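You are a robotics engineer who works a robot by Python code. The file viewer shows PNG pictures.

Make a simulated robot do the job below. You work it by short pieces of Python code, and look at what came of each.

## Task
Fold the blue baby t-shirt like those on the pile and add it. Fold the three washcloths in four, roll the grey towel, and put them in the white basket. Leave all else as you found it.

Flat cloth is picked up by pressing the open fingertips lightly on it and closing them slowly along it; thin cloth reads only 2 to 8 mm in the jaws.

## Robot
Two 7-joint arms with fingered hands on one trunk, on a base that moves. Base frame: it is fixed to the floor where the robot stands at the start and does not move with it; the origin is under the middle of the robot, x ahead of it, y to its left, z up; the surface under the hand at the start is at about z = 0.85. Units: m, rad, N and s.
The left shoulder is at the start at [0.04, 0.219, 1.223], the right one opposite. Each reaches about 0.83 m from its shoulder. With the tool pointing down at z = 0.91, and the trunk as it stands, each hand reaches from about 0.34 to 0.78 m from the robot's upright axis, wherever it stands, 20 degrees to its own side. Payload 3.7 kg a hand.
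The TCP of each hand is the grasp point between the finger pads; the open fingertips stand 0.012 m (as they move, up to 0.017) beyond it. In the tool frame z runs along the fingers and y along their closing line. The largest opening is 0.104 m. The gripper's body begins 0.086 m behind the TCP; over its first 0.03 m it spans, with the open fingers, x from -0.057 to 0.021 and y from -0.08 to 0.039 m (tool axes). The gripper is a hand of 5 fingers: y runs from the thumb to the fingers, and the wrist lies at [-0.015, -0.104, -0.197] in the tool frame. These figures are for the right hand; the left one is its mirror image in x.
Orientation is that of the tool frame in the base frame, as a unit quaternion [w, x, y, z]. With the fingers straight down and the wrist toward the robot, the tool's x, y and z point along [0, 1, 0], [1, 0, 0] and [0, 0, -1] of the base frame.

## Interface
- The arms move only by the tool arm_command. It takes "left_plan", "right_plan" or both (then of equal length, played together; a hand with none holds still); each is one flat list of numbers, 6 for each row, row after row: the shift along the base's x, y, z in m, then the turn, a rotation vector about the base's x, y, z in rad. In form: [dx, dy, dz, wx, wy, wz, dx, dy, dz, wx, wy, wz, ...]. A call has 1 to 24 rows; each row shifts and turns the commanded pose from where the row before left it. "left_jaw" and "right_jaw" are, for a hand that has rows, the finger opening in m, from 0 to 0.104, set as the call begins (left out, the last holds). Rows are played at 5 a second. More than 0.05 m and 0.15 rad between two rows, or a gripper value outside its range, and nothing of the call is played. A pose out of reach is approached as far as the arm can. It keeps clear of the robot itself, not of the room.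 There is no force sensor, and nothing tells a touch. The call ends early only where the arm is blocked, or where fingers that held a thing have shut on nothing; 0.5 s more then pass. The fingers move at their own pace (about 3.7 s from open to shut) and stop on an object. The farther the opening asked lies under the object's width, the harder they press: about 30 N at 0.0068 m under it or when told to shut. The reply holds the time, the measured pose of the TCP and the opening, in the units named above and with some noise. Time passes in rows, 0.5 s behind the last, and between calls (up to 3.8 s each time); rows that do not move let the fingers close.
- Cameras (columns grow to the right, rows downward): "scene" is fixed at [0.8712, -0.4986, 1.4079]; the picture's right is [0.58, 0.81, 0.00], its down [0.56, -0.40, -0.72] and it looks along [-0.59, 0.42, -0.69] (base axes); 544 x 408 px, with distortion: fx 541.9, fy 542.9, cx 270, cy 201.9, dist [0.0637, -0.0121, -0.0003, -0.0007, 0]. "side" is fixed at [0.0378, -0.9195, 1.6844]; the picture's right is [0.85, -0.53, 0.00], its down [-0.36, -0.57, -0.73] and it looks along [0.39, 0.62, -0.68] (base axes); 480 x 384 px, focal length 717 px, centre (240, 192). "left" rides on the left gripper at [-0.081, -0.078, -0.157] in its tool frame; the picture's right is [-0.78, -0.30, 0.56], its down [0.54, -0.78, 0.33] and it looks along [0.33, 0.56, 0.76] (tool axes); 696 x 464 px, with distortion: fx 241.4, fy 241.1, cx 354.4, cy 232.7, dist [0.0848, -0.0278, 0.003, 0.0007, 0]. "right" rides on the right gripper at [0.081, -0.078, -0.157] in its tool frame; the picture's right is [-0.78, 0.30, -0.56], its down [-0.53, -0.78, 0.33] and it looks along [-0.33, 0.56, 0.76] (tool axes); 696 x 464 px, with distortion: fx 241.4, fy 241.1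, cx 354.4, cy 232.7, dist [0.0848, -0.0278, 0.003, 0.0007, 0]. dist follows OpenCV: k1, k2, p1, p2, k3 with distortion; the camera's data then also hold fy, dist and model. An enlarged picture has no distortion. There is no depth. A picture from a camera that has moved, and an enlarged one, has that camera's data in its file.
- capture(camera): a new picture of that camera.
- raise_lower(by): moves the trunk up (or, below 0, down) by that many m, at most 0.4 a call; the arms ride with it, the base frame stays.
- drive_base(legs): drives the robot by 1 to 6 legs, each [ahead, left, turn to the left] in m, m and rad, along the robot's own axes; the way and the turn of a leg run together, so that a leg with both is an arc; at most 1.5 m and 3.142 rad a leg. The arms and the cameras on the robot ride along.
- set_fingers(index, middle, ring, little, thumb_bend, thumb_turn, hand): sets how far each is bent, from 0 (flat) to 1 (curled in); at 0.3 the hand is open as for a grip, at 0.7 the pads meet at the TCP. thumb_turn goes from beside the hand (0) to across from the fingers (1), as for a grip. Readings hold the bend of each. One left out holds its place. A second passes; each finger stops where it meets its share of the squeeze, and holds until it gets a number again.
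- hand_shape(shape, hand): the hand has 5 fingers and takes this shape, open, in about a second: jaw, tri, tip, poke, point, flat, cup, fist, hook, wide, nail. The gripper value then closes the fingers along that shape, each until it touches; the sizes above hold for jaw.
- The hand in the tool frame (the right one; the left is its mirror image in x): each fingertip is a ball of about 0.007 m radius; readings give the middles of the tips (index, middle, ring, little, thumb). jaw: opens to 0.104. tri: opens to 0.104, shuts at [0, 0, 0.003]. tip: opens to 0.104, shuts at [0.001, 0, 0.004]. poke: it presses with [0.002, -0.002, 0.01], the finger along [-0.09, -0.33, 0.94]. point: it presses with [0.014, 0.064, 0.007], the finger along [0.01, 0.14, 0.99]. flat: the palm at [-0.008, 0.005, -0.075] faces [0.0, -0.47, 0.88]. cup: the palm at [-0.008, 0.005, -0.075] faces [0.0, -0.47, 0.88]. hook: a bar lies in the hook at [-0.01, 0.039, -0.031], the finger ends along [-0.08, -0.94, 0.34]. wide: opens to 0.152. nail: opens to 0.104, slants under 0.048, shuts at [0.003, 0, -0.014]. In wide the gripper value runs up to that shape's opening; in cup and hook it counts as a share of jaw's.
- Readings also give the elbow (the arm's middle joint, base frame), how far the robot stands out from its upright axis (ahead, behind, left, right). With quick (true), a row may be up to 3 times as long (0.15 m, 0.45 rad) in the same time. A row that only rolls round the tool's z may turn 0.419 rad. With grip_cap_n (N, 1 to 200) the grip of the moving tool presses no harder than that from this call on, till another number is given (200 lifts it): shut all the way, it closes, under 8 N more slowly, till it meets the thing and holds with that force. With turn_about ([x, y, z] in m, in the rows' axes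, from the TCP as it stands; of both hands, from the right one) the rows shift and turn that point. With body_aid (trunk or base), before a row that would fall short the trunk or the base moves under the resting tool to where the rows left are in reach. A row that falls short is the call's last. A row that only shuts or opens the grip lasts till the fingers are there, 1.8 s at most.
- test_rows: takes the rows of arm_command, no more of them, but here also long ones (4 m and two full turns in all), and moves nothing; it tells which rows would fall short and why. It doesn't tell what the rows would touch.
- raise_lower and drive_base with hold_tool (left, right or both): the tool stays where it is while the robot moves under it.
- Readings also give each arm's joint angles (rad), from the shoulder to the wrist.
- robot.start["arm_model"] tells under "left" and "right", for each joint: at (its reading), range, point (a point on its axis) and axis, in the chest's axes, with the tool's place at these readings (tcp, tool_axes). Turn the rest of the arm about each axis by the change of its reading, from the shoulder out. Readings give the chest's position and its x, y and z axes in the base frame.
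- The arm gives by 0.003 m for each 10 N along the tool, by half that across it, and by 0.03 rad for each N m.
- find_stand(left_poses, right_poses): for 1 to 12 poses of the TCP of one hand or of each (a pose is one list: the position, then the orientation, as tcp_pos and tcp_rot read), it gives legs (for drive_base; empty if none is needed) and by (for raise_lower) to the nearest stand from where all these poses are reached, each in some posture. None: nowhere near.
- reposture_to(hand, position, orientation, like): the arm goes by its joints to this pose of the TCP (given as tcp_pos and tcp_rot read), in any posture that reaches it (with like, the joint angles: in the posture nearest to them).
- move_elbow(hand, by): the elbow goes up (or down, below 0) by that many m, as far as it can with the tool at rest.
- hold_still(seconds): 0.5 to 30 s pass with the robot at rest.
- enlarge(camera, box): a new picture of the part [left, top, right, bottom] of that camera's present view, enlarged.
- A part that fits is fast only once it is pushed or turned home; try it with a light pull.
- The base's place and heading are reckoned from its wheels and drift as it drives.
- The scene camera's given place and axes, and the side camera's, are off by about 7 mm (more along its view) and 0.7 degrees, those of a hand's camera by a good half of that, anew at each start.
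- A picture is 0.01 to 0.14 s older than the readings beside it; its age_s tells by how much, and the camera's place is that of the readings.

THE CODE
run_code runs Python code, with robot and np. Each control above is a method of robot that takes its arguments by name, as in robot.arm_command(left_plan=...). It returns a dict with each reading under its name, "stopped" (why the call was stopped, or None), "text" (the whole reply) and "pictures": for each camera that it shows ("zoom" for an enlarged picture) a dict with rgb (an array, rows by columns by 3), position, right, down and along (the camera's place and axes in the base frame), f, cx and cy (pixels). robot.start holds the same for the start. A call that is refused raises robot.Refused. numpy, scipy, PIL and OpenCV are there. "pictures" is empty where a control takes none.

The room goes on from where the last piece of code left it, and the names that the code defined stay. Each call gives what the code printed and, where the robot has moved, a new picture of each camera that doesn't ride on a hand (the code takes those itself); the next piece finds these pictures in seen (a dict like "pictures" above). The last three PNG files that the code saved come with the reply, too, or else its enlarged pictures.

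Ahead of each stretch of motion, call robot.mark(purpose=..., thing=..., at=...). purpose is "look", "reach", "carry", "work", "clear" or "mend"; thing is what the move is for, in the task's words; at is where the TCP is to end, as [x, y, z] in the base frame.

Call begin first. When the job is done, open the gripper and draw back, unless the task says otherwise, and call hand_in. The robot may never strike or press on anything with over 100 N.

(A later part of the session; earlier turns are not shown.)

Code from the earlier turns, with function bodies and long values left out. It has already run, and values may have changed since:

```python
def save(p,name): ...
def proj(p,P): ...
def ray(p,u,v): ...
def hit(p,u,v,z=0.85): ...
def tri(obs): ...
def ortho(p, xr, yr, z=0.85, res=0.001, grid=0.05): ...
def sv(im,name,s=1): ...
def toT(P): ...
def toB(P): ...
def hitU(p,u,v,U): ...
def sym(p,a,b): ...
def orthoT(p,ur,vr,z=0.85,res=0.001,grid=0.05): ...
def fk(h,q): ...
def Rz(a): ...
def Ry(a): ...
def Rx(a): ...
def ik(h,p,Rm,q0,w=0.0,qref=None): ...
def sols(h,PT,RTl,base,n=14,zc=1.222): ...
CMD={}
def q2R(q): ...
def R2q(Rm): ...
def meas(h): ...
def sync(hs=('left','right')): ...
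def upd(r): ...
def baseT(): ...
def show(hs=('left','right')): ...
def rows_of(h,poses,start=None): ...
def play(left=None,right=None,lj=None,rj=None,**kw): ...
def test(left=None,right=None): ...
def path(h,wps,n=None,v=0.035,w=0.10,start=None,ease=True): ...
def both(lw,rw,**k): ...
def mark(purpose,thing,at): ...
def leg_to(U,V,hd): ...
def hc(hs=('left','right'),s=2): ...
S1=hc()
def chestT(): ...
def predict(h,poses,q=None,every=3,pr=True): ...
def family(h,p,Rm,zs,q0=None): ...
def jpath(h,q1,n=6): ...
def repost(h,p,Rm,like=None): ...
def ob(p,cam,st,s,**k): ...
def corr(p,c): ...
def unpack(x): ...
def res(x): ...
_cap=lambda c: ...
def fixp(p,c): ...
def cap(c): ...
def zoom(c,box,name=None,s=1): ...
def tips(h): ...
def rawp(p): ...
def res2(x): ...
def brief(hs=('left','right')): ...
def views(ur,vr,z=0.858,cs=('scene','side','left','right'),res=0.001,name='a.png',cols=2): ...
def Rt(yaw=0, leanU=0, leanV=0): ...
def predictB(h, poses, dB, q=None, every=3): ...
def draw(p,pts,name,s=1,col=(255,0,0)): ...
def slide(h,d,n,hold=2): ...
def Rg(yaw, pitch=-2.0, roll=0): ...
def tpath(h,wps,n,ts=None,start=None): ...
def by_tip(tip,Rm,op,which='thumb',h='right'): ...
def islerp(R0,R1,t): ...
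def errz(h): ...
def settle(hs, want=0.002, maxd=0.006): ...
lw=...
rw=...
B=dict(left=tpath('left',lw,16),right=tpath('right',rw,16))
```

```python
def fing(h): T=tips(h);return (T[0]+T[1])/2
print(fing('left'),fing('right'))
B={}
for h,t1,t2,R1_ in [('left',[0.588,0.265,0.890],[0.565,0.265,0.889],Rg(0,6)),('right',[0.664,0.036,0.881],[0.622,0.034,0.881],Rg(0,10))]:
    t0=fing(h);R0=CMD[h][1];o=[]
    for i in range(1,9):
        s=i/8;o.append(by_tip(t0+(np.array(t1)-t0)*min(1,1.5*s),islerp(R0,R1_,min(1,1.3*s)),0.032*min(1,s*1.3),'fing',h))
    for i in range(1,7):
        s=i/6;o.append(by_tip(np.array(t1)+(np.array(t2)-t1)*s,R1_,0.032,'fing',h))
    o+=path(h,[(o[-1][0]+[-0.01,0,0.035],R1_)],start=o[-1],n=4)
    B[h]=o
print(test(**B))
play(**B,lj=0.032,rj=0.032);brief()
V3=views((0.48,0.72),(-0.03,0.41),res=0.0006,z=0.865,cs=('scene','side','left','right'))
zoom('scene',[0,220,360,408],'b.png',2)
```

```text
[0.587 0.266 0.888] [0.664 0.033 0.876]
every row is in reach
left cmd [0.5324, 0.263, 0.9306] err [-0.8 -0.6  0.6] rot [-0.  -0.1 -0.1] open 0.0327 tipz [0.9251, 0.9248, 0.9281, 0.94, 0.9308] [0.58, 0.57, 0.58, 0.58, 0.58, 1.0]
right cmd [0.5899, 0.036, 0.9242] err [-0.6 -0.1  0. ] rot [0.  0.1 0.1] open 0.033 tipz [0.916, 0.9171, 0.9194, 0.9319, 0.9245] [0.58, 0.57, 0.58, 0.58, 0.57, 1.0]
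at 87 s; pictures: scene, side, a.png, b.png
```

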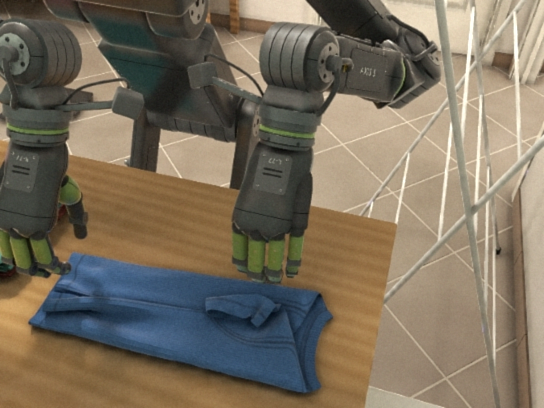

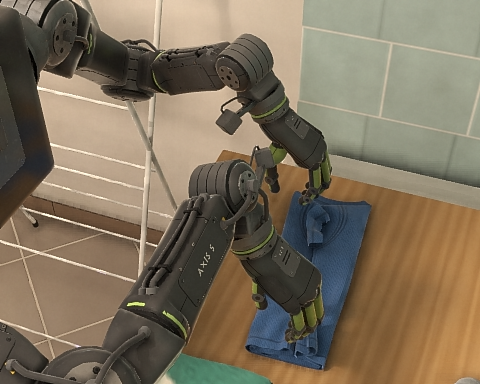

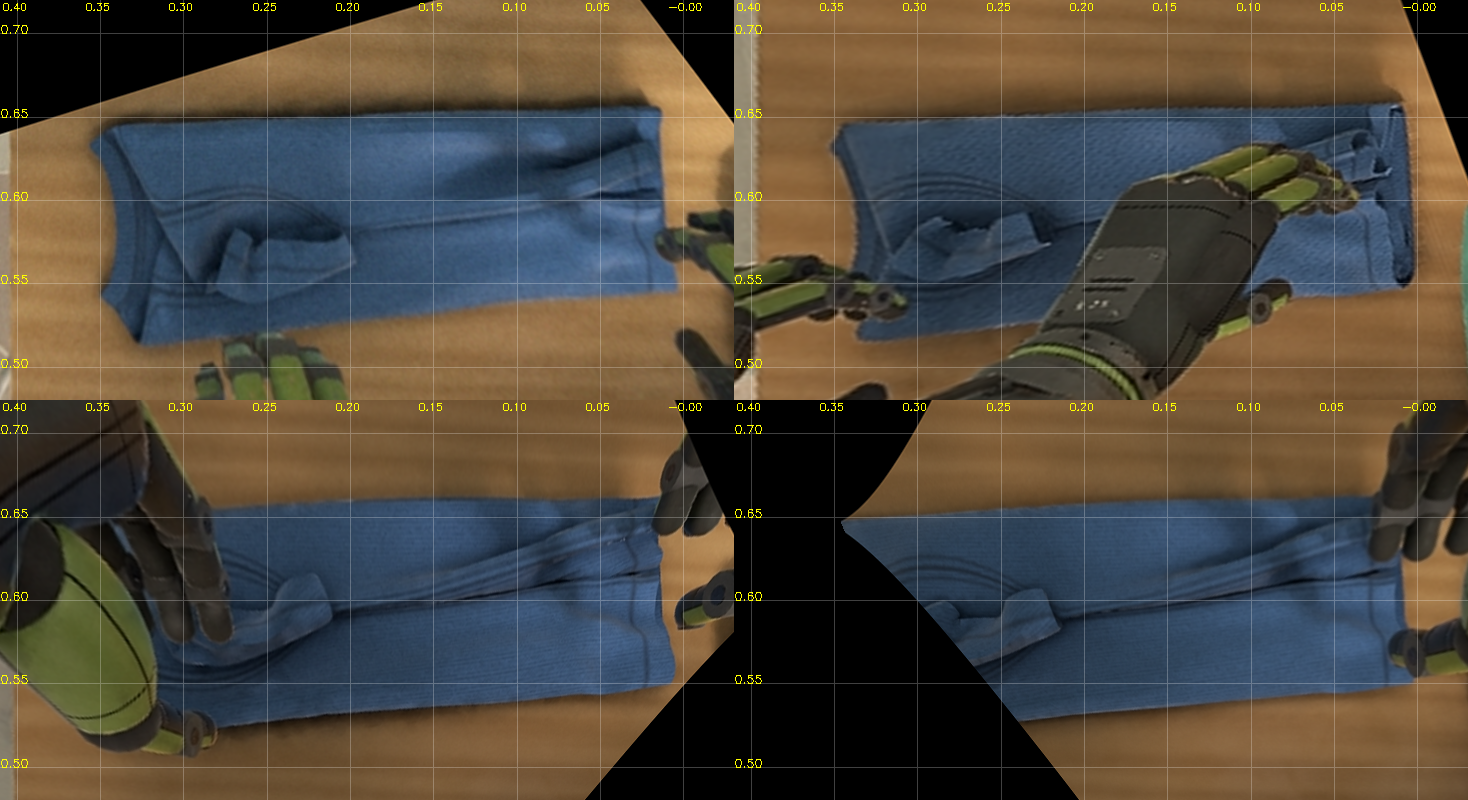

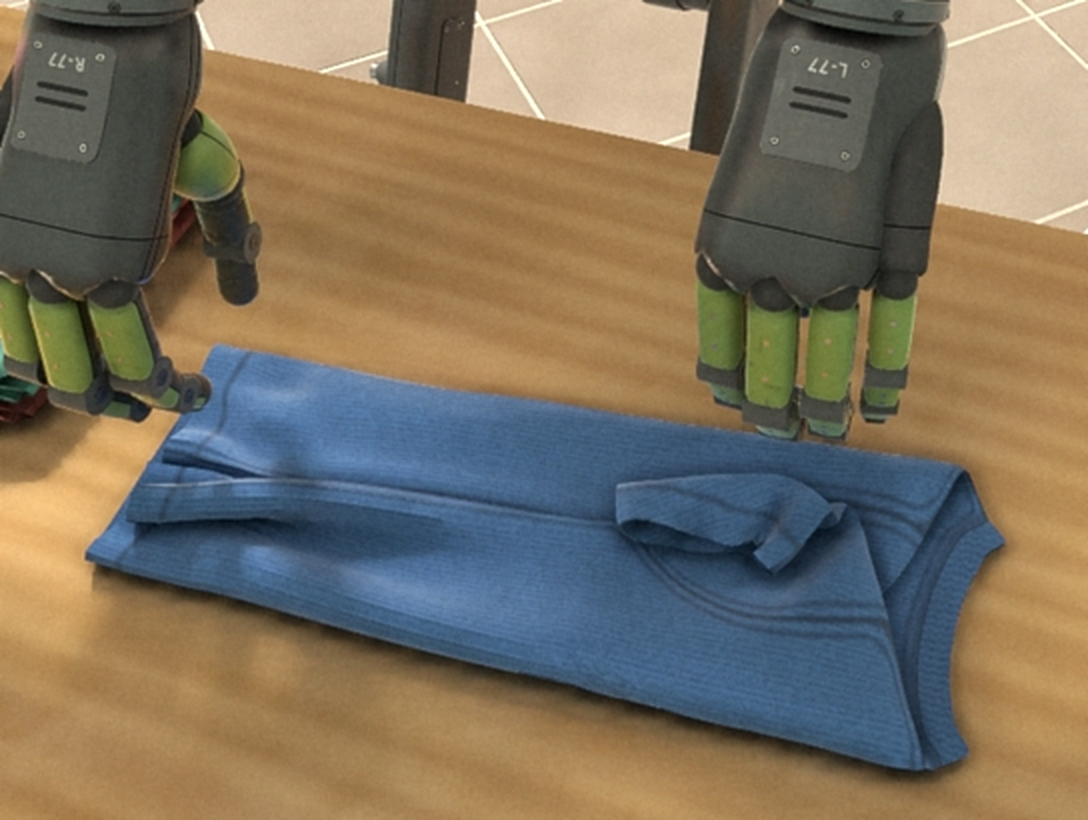

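```python
show()
YW=-86.7
def ax(yaw): return np.array([np.cos(np.radians(yaw)),np.sin(np.radians(yaw)),0])
gH=np.array([0.598,0.044,0.895])
lw=[([0.59,0.17,0.95],Rg(-45,0)),(gH,Rg(YW,-1))];rw=[([0.58,-0.08,1.0],Rg(0,0)),([0.52,-0.42,1.06],Rg(0,0))]
B=both(lw,rw,n=18)
q=predict('left',B['left']);predict('right',B['right']);print(test(**B))
o=path('left',[([0.597,0.064,0.872],Rg(YW,-1)),([0.59,0.177,0.985],Rg(YW,-12)),([0.585,0.265,0.9],Rg(YW,-26)),([0.585,0.35,0.9],Rg(YW,10)),([0.59,0.19,0.88],Rg(YW,28))],start=B['left'][-1])
q=predict('left',o,q=q)
```

```text
left p [0.5316, 0.2624, 0.9312] err [-0.8 -0.6  0.6] rot [-0.   5.9 -0.1] open 0.0327 elbow [0.202 0.368 1.007] q [-0.103, 0.813, 0.215, 2.281, 0.766, -1.576, 0.37] bend [0.58, 0.57, 0.58, 0.58, 0.58, 1.0]
right p [0.5893, 0.0359, 0.9242] err [-0.6 -0.1  0. ] rot [ 0.  10.1  0.1] open 0.033 elbow [ 0.503 -0.274  1.119] q [1.232, -0.028, -1.492, 1.581, 0.757, -1.649, 1.539] bend [0.58, 0.57, 0.58, 0.58, 0.57, 1.0]
t 86.8 base [ 0.16  -0.086 -0.212] chest z 1.2224
0 [0.538 0.258 0.934] elb [0.211 0.374 1.007] q [-0.06  0.82  0.18  2.27  0.79 -1.56  0.34] e 0.0000
3 [0.559 0.236 0.945] elb [0.234 0.376 1.011] q [ 0.04  0.83  0.11  2.21  0.9  -1.51  0.17] e 0.0000
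6 [0.581 0.202 0.949] elb [0.264 0.371 1.011] q [ 0.18  0.82 -0.01  2.13  1.03 -1.47 -0.07] e 0.0000
9 [0.591 0.16  0.949] elb [0.299 0.356 1.009] q [ 0.33  0.76 -0.15  2.04  1.15 -1.49 -0.31] e 0.0000
12 [0.596 0.112 0.934] elb [0.33  0.332 1.001] q [ 0.44  0.67 -0.3   1.93  1.22 -1.52 -0.55] e 0.0000
15 [0.598 0.067 0.909] elb [0.354 0.303 0.993] q [ 0.51  0.57 -0.42  1.82  1.24 -1.54 -0.75] e 0.0000
17 [0.598 0.044 0.895] elb [0.366 0.286 0.99 ] q [ 0.54  0.51 -0.49  1.75  1.25 -1.55 -0.85] e 0.0000
0 [0.589 0.022 0.936] elb [ 0.506 -0.286  1.124] q [ 1.25  0.02 -1.49  1.66  0.75 -1.67  1.56] e 0.0000
3 [ 0.584 -0.036  0.979] elb [ 0.509 -0.341  1.143] q [ 1.3   0.2  -1.46  1.94  0.73 -1.77  1.61] e 0.0000
6 [ 0.576 -0.116  1.011] elb [ 0.491 -0.419  1.16 ] q [ 1.34  0.45 -1.39  2.19  0.78 -1.79  1.57] e 0.0000
9 [ 0.562 -0.208  1.035] elb [ 0.436 -0.51   1.178] q [ 1.35  0.79 -1.3   2.38  0.89 -1.72  1.45] e 0.0000
12 [ 0.546 -0.3    1.052] elb [ 0.338 -0.585  1.201] q [ 1.34  1.19 -1.2   2.47  1.03 -1.52  1.24] e 0.0000
15 [ 0.529 -0.379  1.059] elb [ 0.233 -0.614  1.226] q [ 1.33  1.54 -1.18  2.46  1.16 -1.28  0.97] e 0.0000
17 [ 0.52 -0.42  1.06] elb [ 0.184 -0.615  1.238] q [ 1.32  1.7  -1.2   2.42  1.24 -1.16  0.81] e 0.0000
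every row is in reach
0 [0.597 0.057 0.876] elb [0.356 0.292 0.987] q [ 0.51  0.53 -0.48  1.72  1.25 -1.52 -0.91] e 0.0000
3 [0.594 0.107 0.91 ] elb [0.345 0.324 1.003] q [ 0.5   0.64 -0.36  1.74  1.4  -1.58 -0.97] e 0.0000
6 [0.59  0.173 0.985] elb [0.335 0.358 1.031] q [ 0.52  0.77 -0.15  1.69  1.68 -1.7  -1.03] e 0.0000
9 [0.585 0.253 0.907] elb [0.307 0.359 1.015] q [ 0.37  0.76 -0.01  1.27  1.81 -1.77 -1.51] e 0.0000
12 [0.585 0.312 0.9  ] elb [0.313 0.377 1.039] q [ 0.44  0.85 -0.05  1.17  1.71 -1.81 -1.6 ] e 0.0000
15 [0.585 0.348 0.9  ] elb [0.308 0.393 1.06 ] q [ 0.47  0.94 -0.17  1.36  1.47 -1.76 -1.48] e 0.0000
18 [0.586 0.314 0.895] elb [0.315 0.386 1.052] q [ 0.48  0.9  -0.28  1.57  1.28 -1.74 -1.27] e 0.0000
21 [0.589 0.22  0.883] elb [0.347 0.345 1.025] q [ 0.55  0.73 -0.47  1.74  1.06 -1.8  -0.98] e 0.0000
22 [0.59 0.19 0.88] elb [0.36  0.327 1.017] q [ 0.58  0.66 -0.53  1.76  1.   -1.82 -0.91] e 0.0000
at 87 s; pictures: scene, side
```

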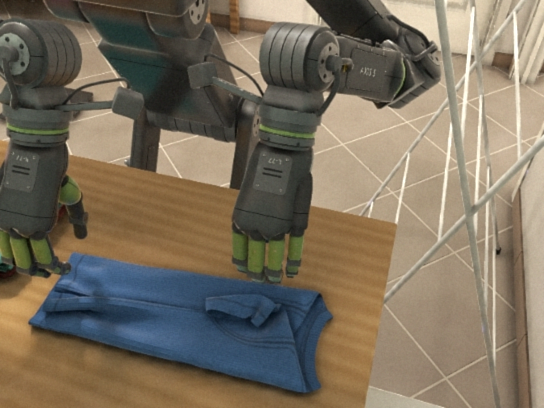

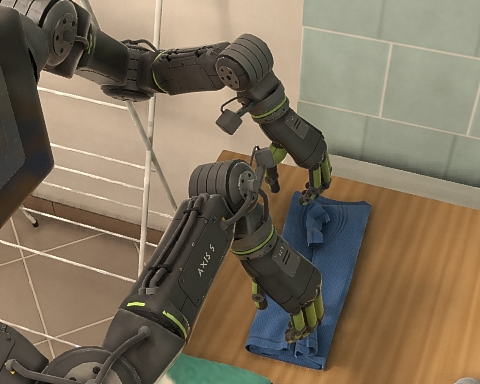

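```python
mark('reach','blue baby t-shirt',[0.603,0.044,0.872])
lw=[([0.59,0.17,0.95],Rg(-45,0)),([0.603,0.046,0.90],Rg(YW,-1))]
play(**both(lw,rw,n=18),lj=0.044,rj=0.06)
play(left=path('left',[([0.603,0.045,0.873],Rg(YW,-1))],n=5));brief(['left']);settle(['left'],maxd=0.006);brief(['left'])
zl=zoom('left',[280,160,500,360],'a.png');zoom('scene',[0,220,180,380],'b.png',1.5)
S4=cap('right');sv(S4['rgb'],'c.png',2)
```

```text
left cmd [0.603, 0.045, 0.873] err [-0.4  0.2  0.5] rot [-0.1  0.1  0.2] open 0.0441 tipz [0.8694, 0.8694, 0.8743, 0.8856, 0.8694] [0.53, 0.53, 0.53, 0.53, 0.53, 1.0]
left cmd [0.603, 0.045, 0.869] err [-0.5 -0.3  1. ] rot [-0.1  0.1  0.2] open 0.0441 tipz [0.8659, 0.8659, 0.8708, 0.8821, 0.8659] [0.53, 0.53, 0.53, 0.53, 0.53, 1.0]
at 94 s; pictures: scene, side, a.png, b.png, c.png
```

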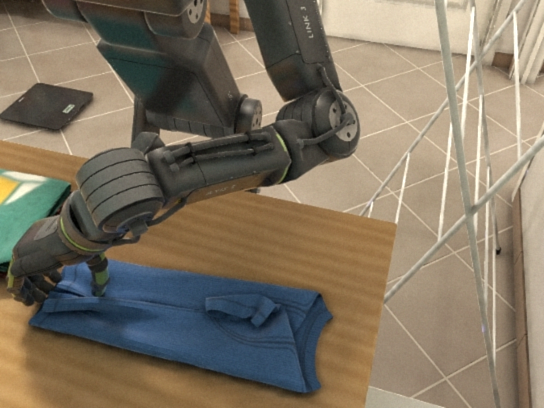

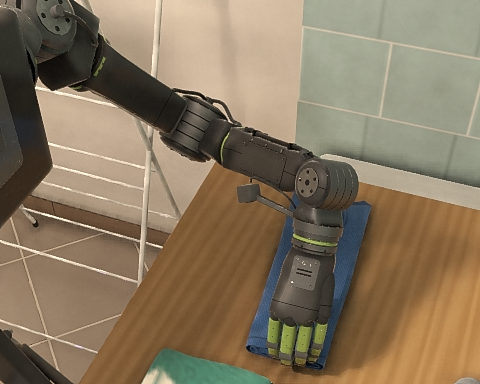

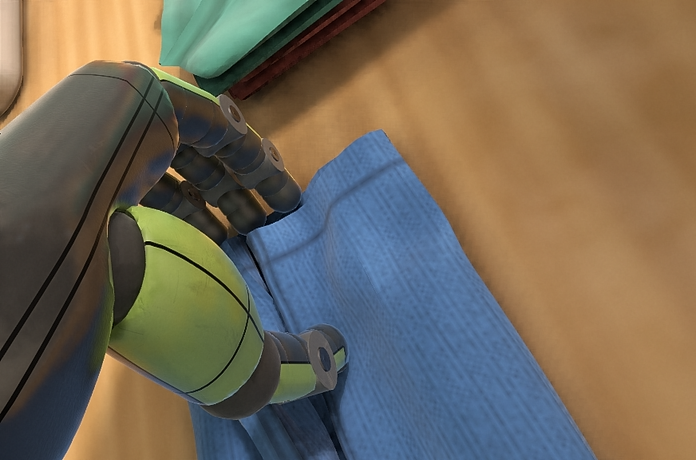

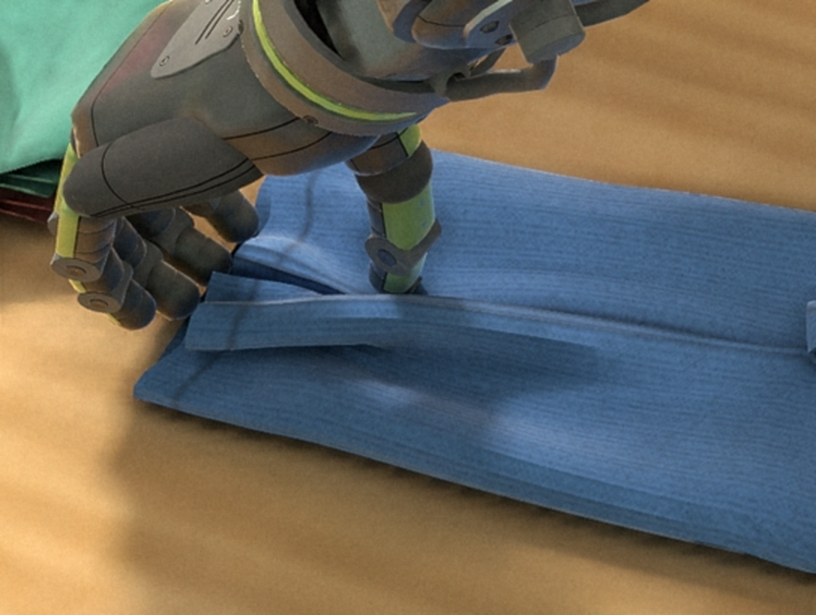

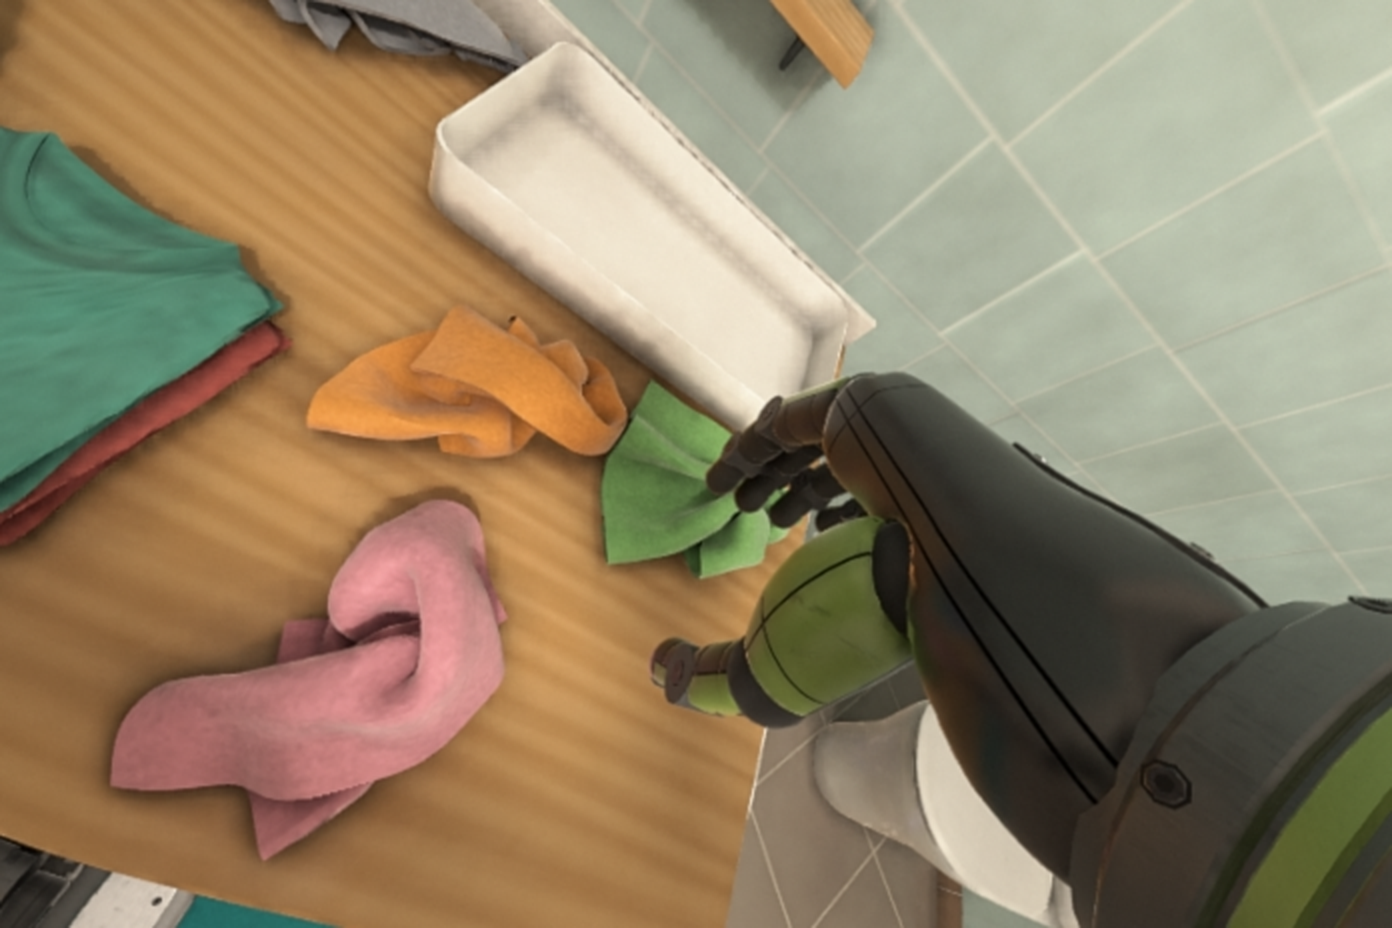

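```python
mark('work','blue baby t-shirt',[0.585,0.265,0.9])
play(left=path('left',[([0.603,0.046,0.8665],Rg(YW,1.5))],n=2));brief(['left'])
play(left=slide('left',-0.022*ax(YW),7,3),lj=0);brief(['left'])
play(left=path('left',[([0.601,0.074,0.90],Rg(YW,0))],n=4));brief(['left'])
zl=zoom('left',[260,120,560,400],'a.png');zoom('scene',[0,200,220,380],'b.png',1.5);zoom('side',[220,260,370,384],'c.png',1.5)
```

```text
left cmd [0.603, 0.046, 0.8665] err [-0.3 -0.5  2.1] rot [-0.1 -0.3  0.2] open 0.0444 tipz [0.8632, 0.8634, 0.8683, 0.8796, 0.8658] [0.53, 0.53, 0.53, 0.53, 0.53, 1.0]
left cmd [0.6017, 0.068, 0.8665] err [-0.2  0.6  3.2] rot [ 0.1 -0.3  0.2] open 0.0 tipz [0.8641, 0.8633, 0.8697, 0.8814, 0.8661] [0.69, 0.7, 0.72, 0.72, 0.7, 1.0]
left cmd [0.601, 0.074, 0.9] err [-0.6  0.4  0.9] rot [ 0.2 -0.1  0.1] open 0.0 tipz [0.8955, 0.8957, 0.9009, 0.9126, 0.8973] [0.65, 0.71, 0.72, 0.72, 0.71, 1.0]
at 99 s; pictures: scene, side, a.png, b.png, c.png
```

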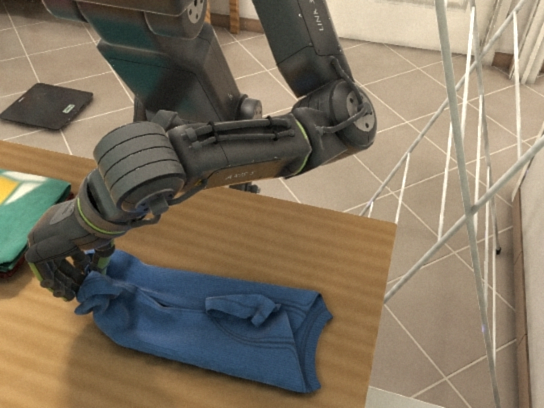

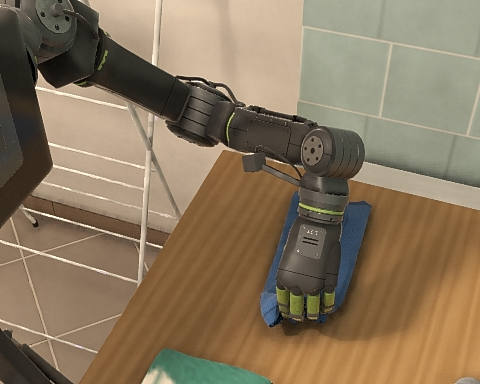

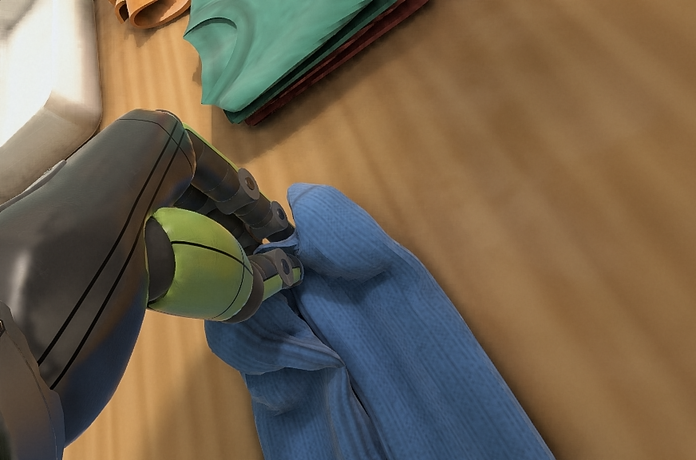

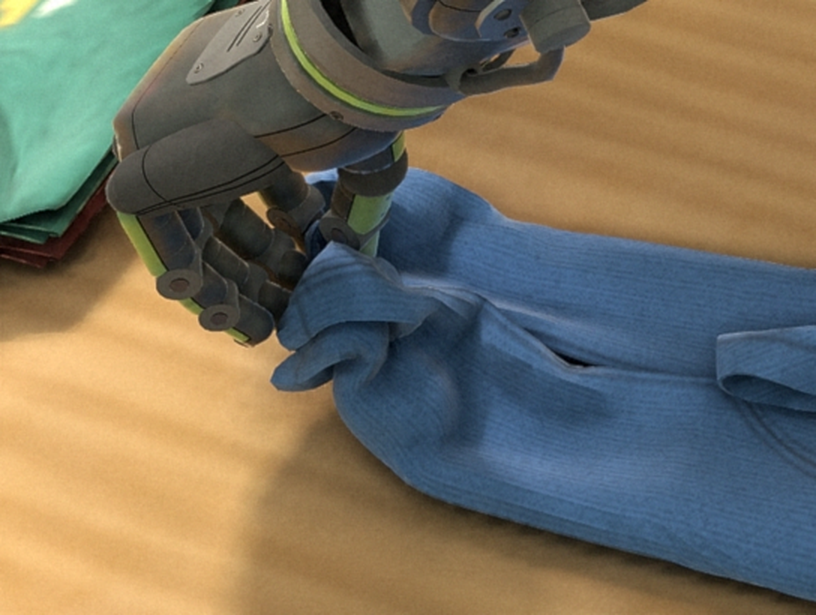

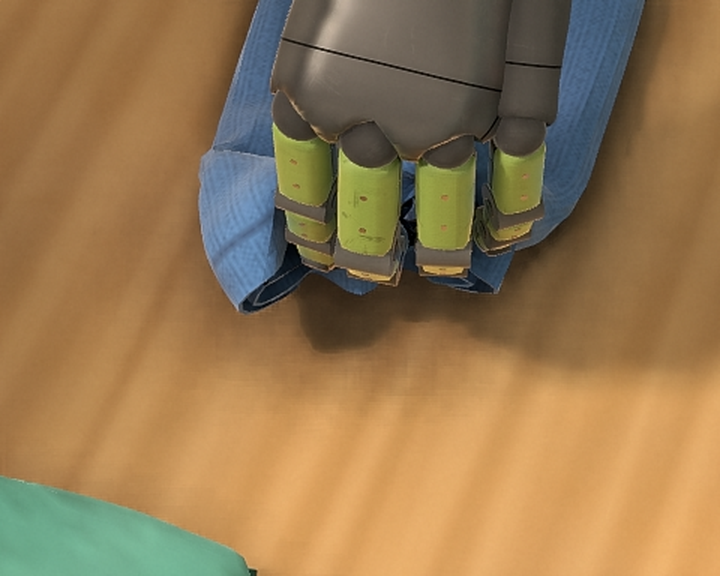

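```python
lw=[([0.599,0.105,0.950],Rg(YW,-4)),([0.594,0.172,0.982],Rg(YW,-12)),([0.590,0.232,0.957],Rg(YW,-20)),([0.588,0.263,0.910],Rg(YW,-26))]
play(left=tpath('left',lw,18));show(['left'])
V3=views((0.48,0.72),(0.10,0.41),res=0.0005,z=0.865,cs=('scene','side'))
zoom('scene',[130,230,360,408],'b.png',1.5);zoom('side',[240,160,400,320],'c.png',1.5)
```

```text
left p [0.5883, 0.2625, 0.9108] err [ 0.3 -0.5  0.8] rot [-19.2 -21.1 -84.9] open 0.0 elbow [0.31  0.36  1.023] q [0.396, 0.787, -0.017, 1.206, 1.841, -1.784, -1.552] bend [0.65, 0.71, 0.72, 0.72, 0.71, 1.0]
t 103.5 base [ 0.16  -0.086 -0.212] chest z 1.2215
at 105 s; pictures: scene, side, a.png, b.png, c.png
```

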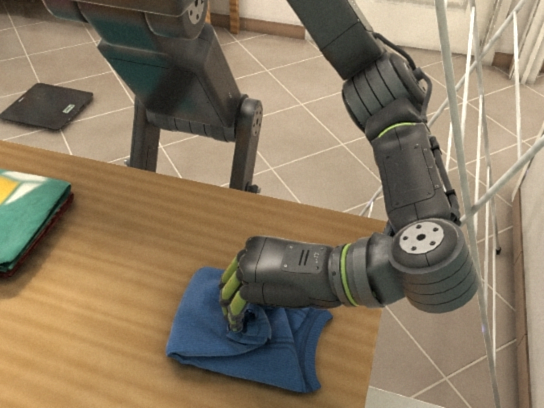

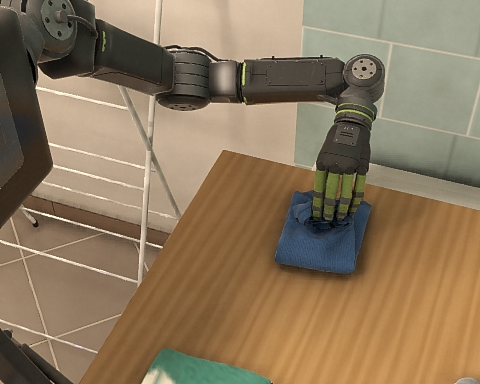

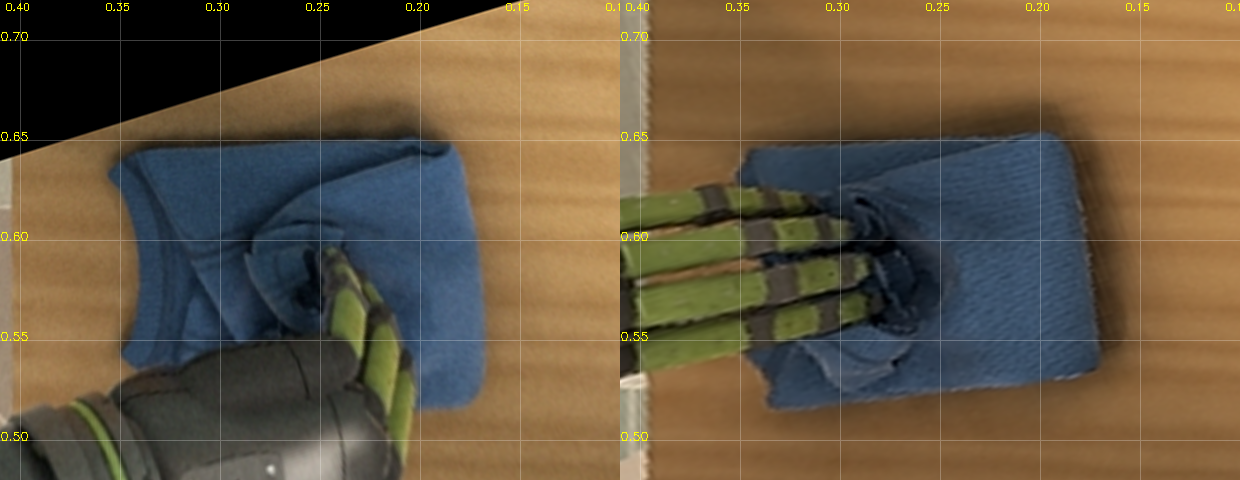

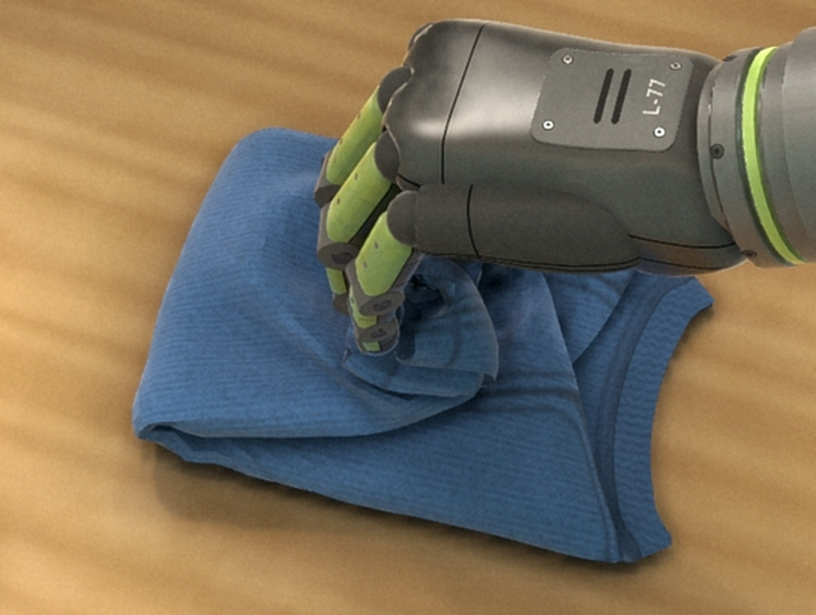

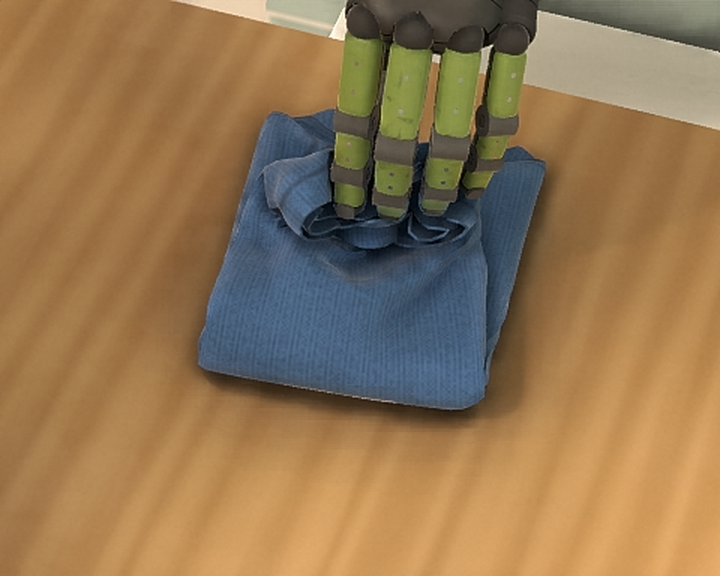

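```python
def release_sweep(h,t1,t2,R1_,op,which,n1=8,n2=6):
    t0=fing(h) if which=='fing' else tips(h)[4];R0=CMD[h][1];o=[]
    for i in range(1,n1+1):
        s=i/n1;o.append(by_tip(t0+(np.array(t1)-t0)*min(1,1.5*s),islerp(R0,R1_,min(1,1.3*s)),op*min(1,s*1.3),which,h))
    for i in range(1,n2+1):
        s=i/n2;o.append(by_tip(np.array(t1)+(np.array(t2)-t1)*s,R1_,op,which,h))
    return o
print(fing('left'))
o=release_sweep('left',[0.591,0.263,0.903],[0.588,0.305,0.899],Rg(YW,12),0.036,'fing')
play(left=o,lj=0.036);brief(['left'])
V3=views((0.48,0.72),(0.10,0.41),res=0.0005,z=0.865,cs=('scene','side'))
zoom('scene',[130,230,360,408],'b.png',1.5);zoom('side',[240,160,400,320],'c.png',1.5)
```

```text
[0.591 0.255 0.908]
left cmd [0.5846, 0.3286, 0.9083] err [-0.9  0.7  1.2] rot [-0.2 -0.1 -0. ] open 0.0375 tipz [0.901, 0.8999, 0.9041, 0.9165, 0.9114] [0.56, 0.56, 0.56, 0.56, 0.55, 1.0]
at 113 s; pictures: scene, side, a.png, b.png, c.png
```

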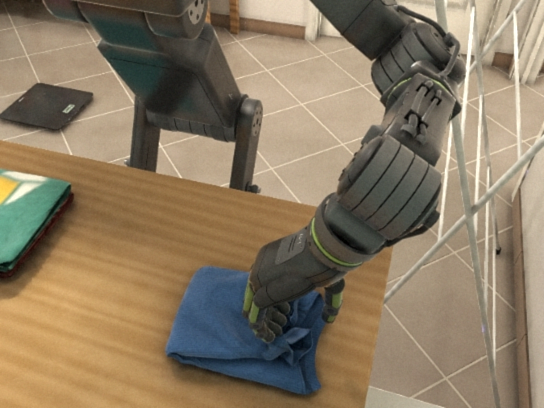

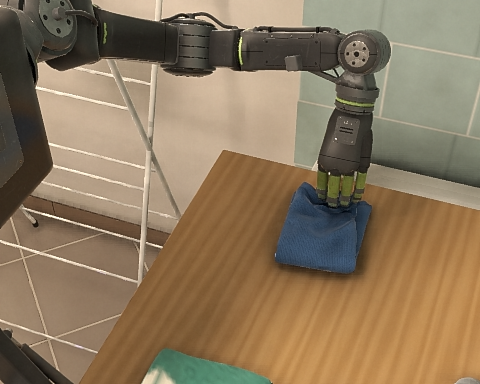

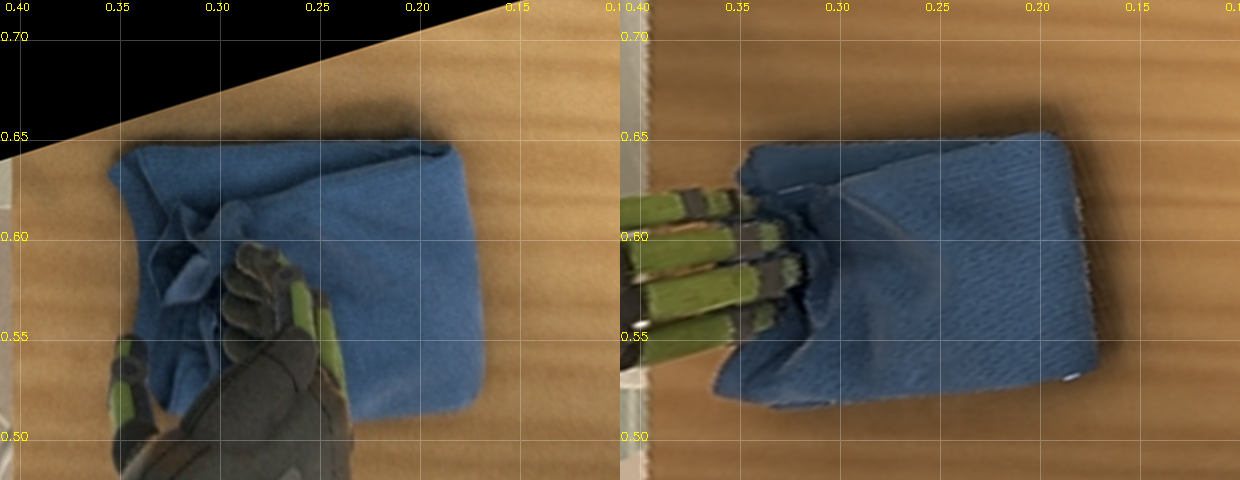

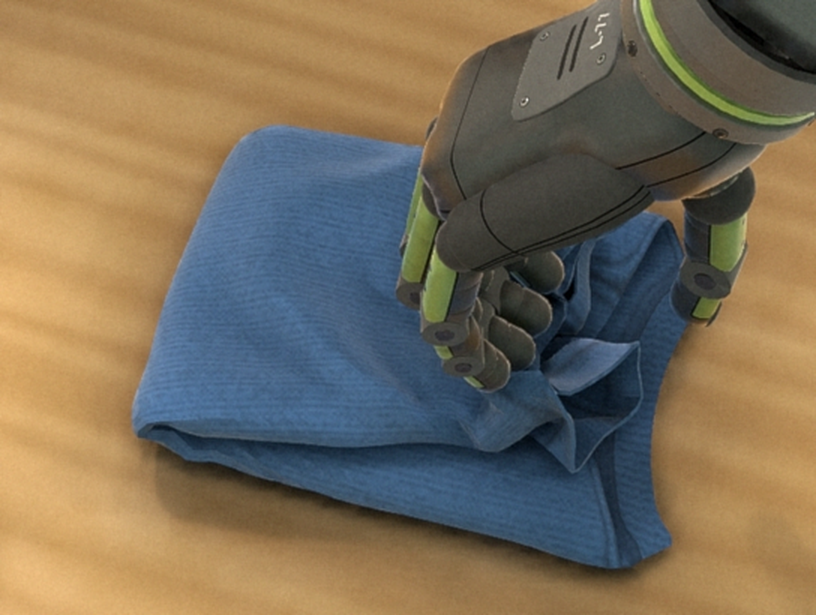

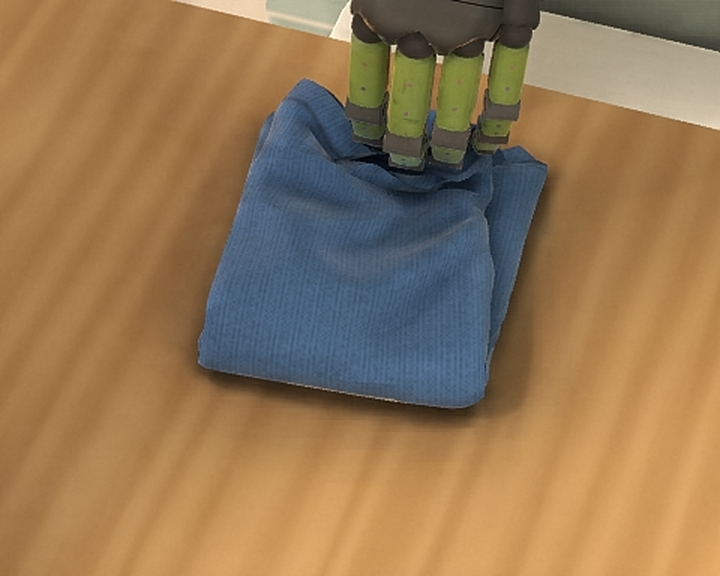

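```python
R1_=Rg(YW,12)
o=[by_tip(np.array([0.588,0.305,0.899])+s*np.array([0.008,0.042,-0.007]),R1_,0.036,'fing','left') for s in np.linspace(0,1,7)[1:]]
o+=path('left',[(o[-1][0]+[0,-0.005,0.03],R1_),([0.59,0.28,0.955],Rg(YW,18))],start=o[-1],n=7)
play(left=o);show(['left'])
V3=views((0.48,0.72),(0.10,0.41),res=0.0005,z=0.865,cs=('scene','side'))
zoom('scene',[130,230,360,408],'b.png',1.5);zl=zoom('left',[220,100,560,460],'c.png',1.3)
```

```text
left p [0.5902, 0.2797, 0.9558] err [ 0.2 -0.3  0.8] rot [ 13.7  14.2 -85.9] open 0.0372 elbow [0.331 0.395 1.091] q [0.665, 0.988, -0.44, 1.669, 1.442, -1.752, -1.098] bend [0.56, 0.56, 0.56, 0.56, 0.55, 1.0]
t 115.7 base [ 0.16  -0.086 -0.212] chest z 1.2225
at 116 s; pictures: scene, side, a.png, b.png, c.png
```

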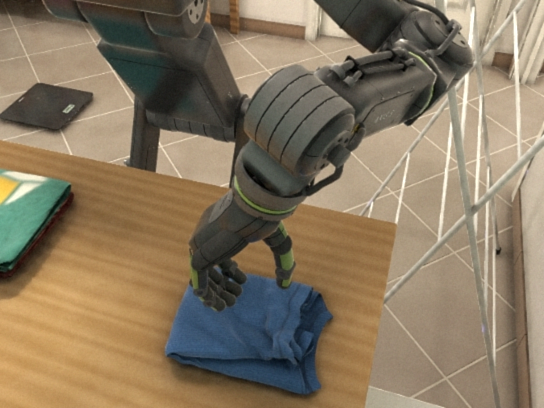

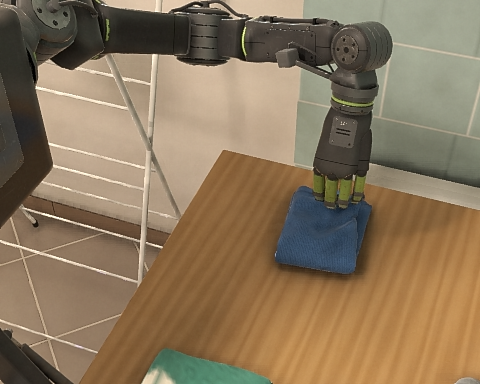

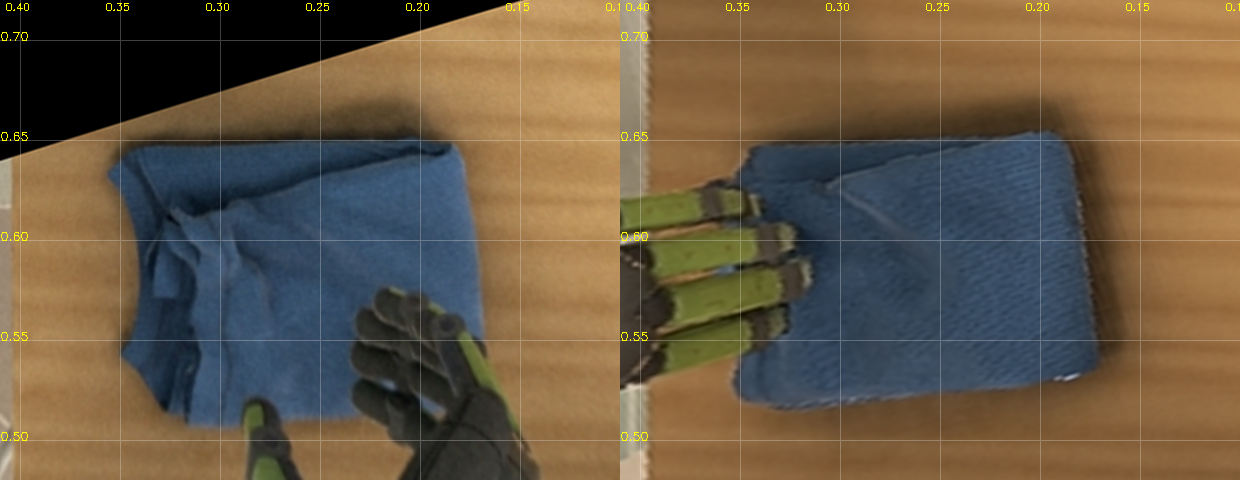

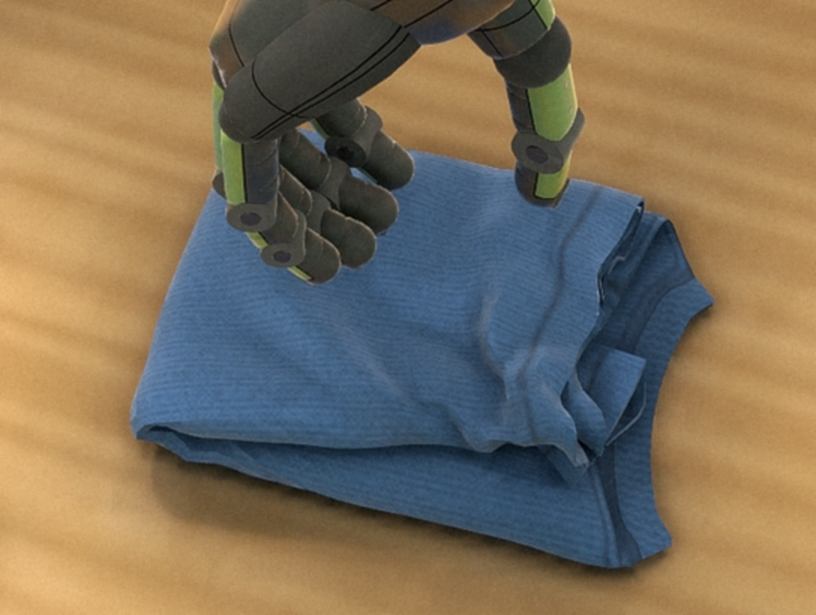

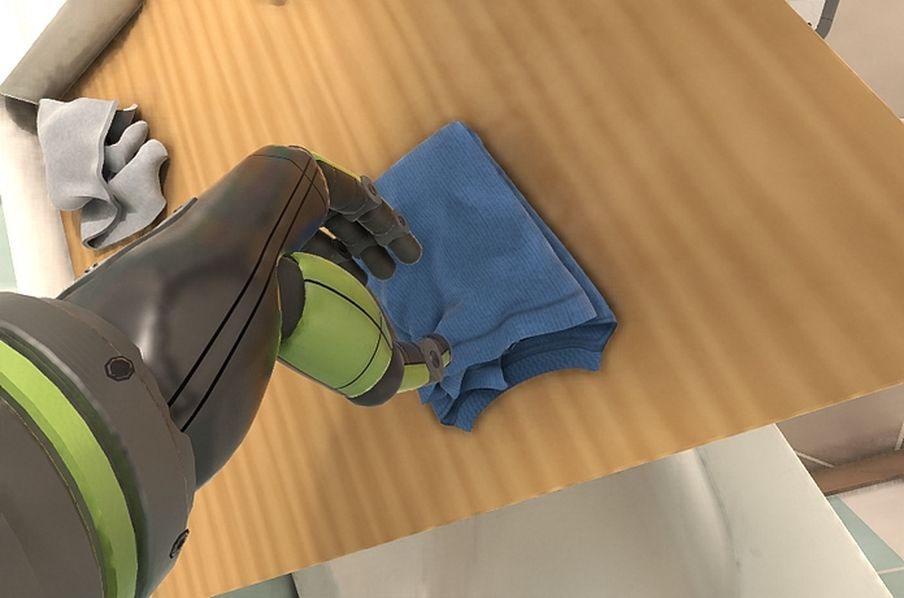

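```python
S5={c:cap(c) for c in ['scene','side','left','right']}
za=zoom('scene',[130,230,360,408]);zb=zoom('side',[240,160,400,320]);zc=zoom('left',[220,100,560,460])
X,e=tri([(za,132/1.5,430/1.5),(zb,478/1.5,405/1.5)]);print('far fold corner',toT(X),e)
X,e=tri([(za,250/1.5,128/1.5),(zb,200/1.5,350/1.5),(zc,458/1.3,122/1.3)]);print('near fold corner',toT(X),e)
X,e=tri([(za,645/1.5,200/1.5),(zc,597/1.3,318/1.3)]);print('hem near corner',toT(X),e)
X,e=tri([(za,715/1.5,303/1.5),(zc,600/1.3,370/1.3)]);print('neck near',toT(X),e)
for base in [(0.16,-0.085,0),(0.08,-0.085,0)]:
  print(base)
  for P,Rm in [([.61,-.12,1.04],Rg(2,0)),([.61,-.12,1.04],Rg(2,-20)),([.475,-.122,.915],Rg(2,0)),([.475,-.122,.915],Rg(2,-20)),([.475,-.122,.915],Rg(2,-40)),([.475,-.122,.915],Rg(2,-55))]:
    s=sols('left',P,Rm,base,n=8)
    print(P,len(s))
    for k in ([0,-1] if s else []): print('    ',s[k][0],s[k][1])
sv(np.hstack([orthoT(S5['right'],(0.42,0.66),(-0.22,-0.02),z=0.887,res=0.0005),orthoT(S5['left'],(0.42,0.66),(-0.22,-0.02),z=0.887,res=0.0005),orthoT(fixp(S1['left'],'left'),(0.42,0.66),(-0.22,-0.02),z=0.887,res=0.0005)]),'a.png')
```

```text
far fold corner [0.653 0.185 0.872] [0.002, 0.002]
near fold corner [0.535 0.177 0.874] [0.0067, 0.0043, 0.0057]
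hem near corner [0.527 0.325 0.891] [0.004, 0.004]
neck near [0.542 0.355 0.865] [0.0036, 0.0036]
(0.16, -0.085, 0)
[0.61, -0.12, 1.04] 8
     [ 1.188  0.12  -1.139  1.879  0.58  -1.977  1.334] [0.496 0.156 1.112]
     [ 1.402  0.192 -1.355  1.879  0.802 -1.823  1.53 ] [0.51  0.178 1.174]
[0.61, -0.12, 1.04] 7
     [ 0.496 -0.229 -0.805  2.056 -0.546 -1.822  0.569] [0.357 0.05  0.96 ]
     [ 1.577  0.175 -1.692  2.056  0.578 -1.798  1.856] [0.514 0.172 1.222]
[0.475, -0.122, 0.915] 8
     [ 0.192 -0.112 -1.001  2.172 -0.493 -1.977  0.764] [0.269 0.084 0.917]
     [ 1.192  0.124 -1.716  2.172  0.567 -1.929  1.971] [0.492 0.156 1.103]
[0.475, -0.122, 0.915] 8
     [ 0.042 -0.001 -1.177  2.193 -0.876 -1.679  0.868] [0.22  0.117 0.906]
     [ 0.439  0.105 -1.45   2.193 -0.596 -1.977  1.204] [0.336 0.149 0.936]
[0.475, -0.122, 0.915] 8
     [-0.151  0.078 -1.205  2.084 -1.33  -1.32   1.094] [0.158 0.142 0.907]
     [ 0.367  0.16  -1.627  2.084 -1.036 -1.841  1.304] [0.311 0.167 0.927]
[0.475, -0.122, 0.915] 8
     [-0.044  0.167 -1.348  1.934 -1.575 -1.382  1.381] [0.19  0.169 0.906]
     [-0.547 -0.086 -0.878  1.934 -2.038 -0.792  1.539] [0.046 0.093 0.947]
(0.08, -0.085, 0)
[0.61, -0.12, 1.04] 8
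     [ 1.162  0.057 -1.009  1.581  0.464 -1.822  1.077] [0.414 0.138 1.106]
     [ 1.498  0.18  -1.436  1.581  0.863 -1.584  1.381] [0.434 0.174 1.202]
[0.61, -0.12, 1.04] 7
     [ 0.685 -0.164 -0.729  1.804 -0.35  -1.687  0.664] [0.327 0.071 0.991]
     [ 1.394  0.205 -1.493  1.804  0.414 -1.658  1.529] [0.429 0.182 1.169]
[0.475, -0.122, 0.915] 8
     [ 0.225 -0.25  -0.734  1.977 -0.487 -1.795  0.558] [0.201 0.045 0.929]
     [ 1.057  0.196 -1.48   1.977  0.441 -1.821  1.605] [0.394 0.179 1.069]
[0.475, -0.122, 0.915] 8
     [ 0.094 -0.1   -0.923  2.051 -0.749 -1.502  0.739] [0.161 0.088 0.911]
     [ 1.22   0.127 -1.863  2.051  0.199 -1.888  1.94 ] [0.415 0.158 1.108]
[0.475, -0.122, 0.915] 8
     [ 0.009  0.03  -1.051  1.985 -1.134 -1.24   1.051] [0.132 0.128 0.905]
     [ 0.349  0.162 -1.355  1.985 -0.939 -1.577  1.251] [0.231 0.168 0.926]
[0.475, -0.122, 0.915] 8
     [-0.027  0.08  -1.09   1.851 -1.502 -1.131  1.368] [0.12  0.144 0.904]
     [-0.321 -0.135 -0.791  1.851 -1.795 -0.741  1.406] [0.034 0.079 0.921]
at 116 s; pictures: a.png
```

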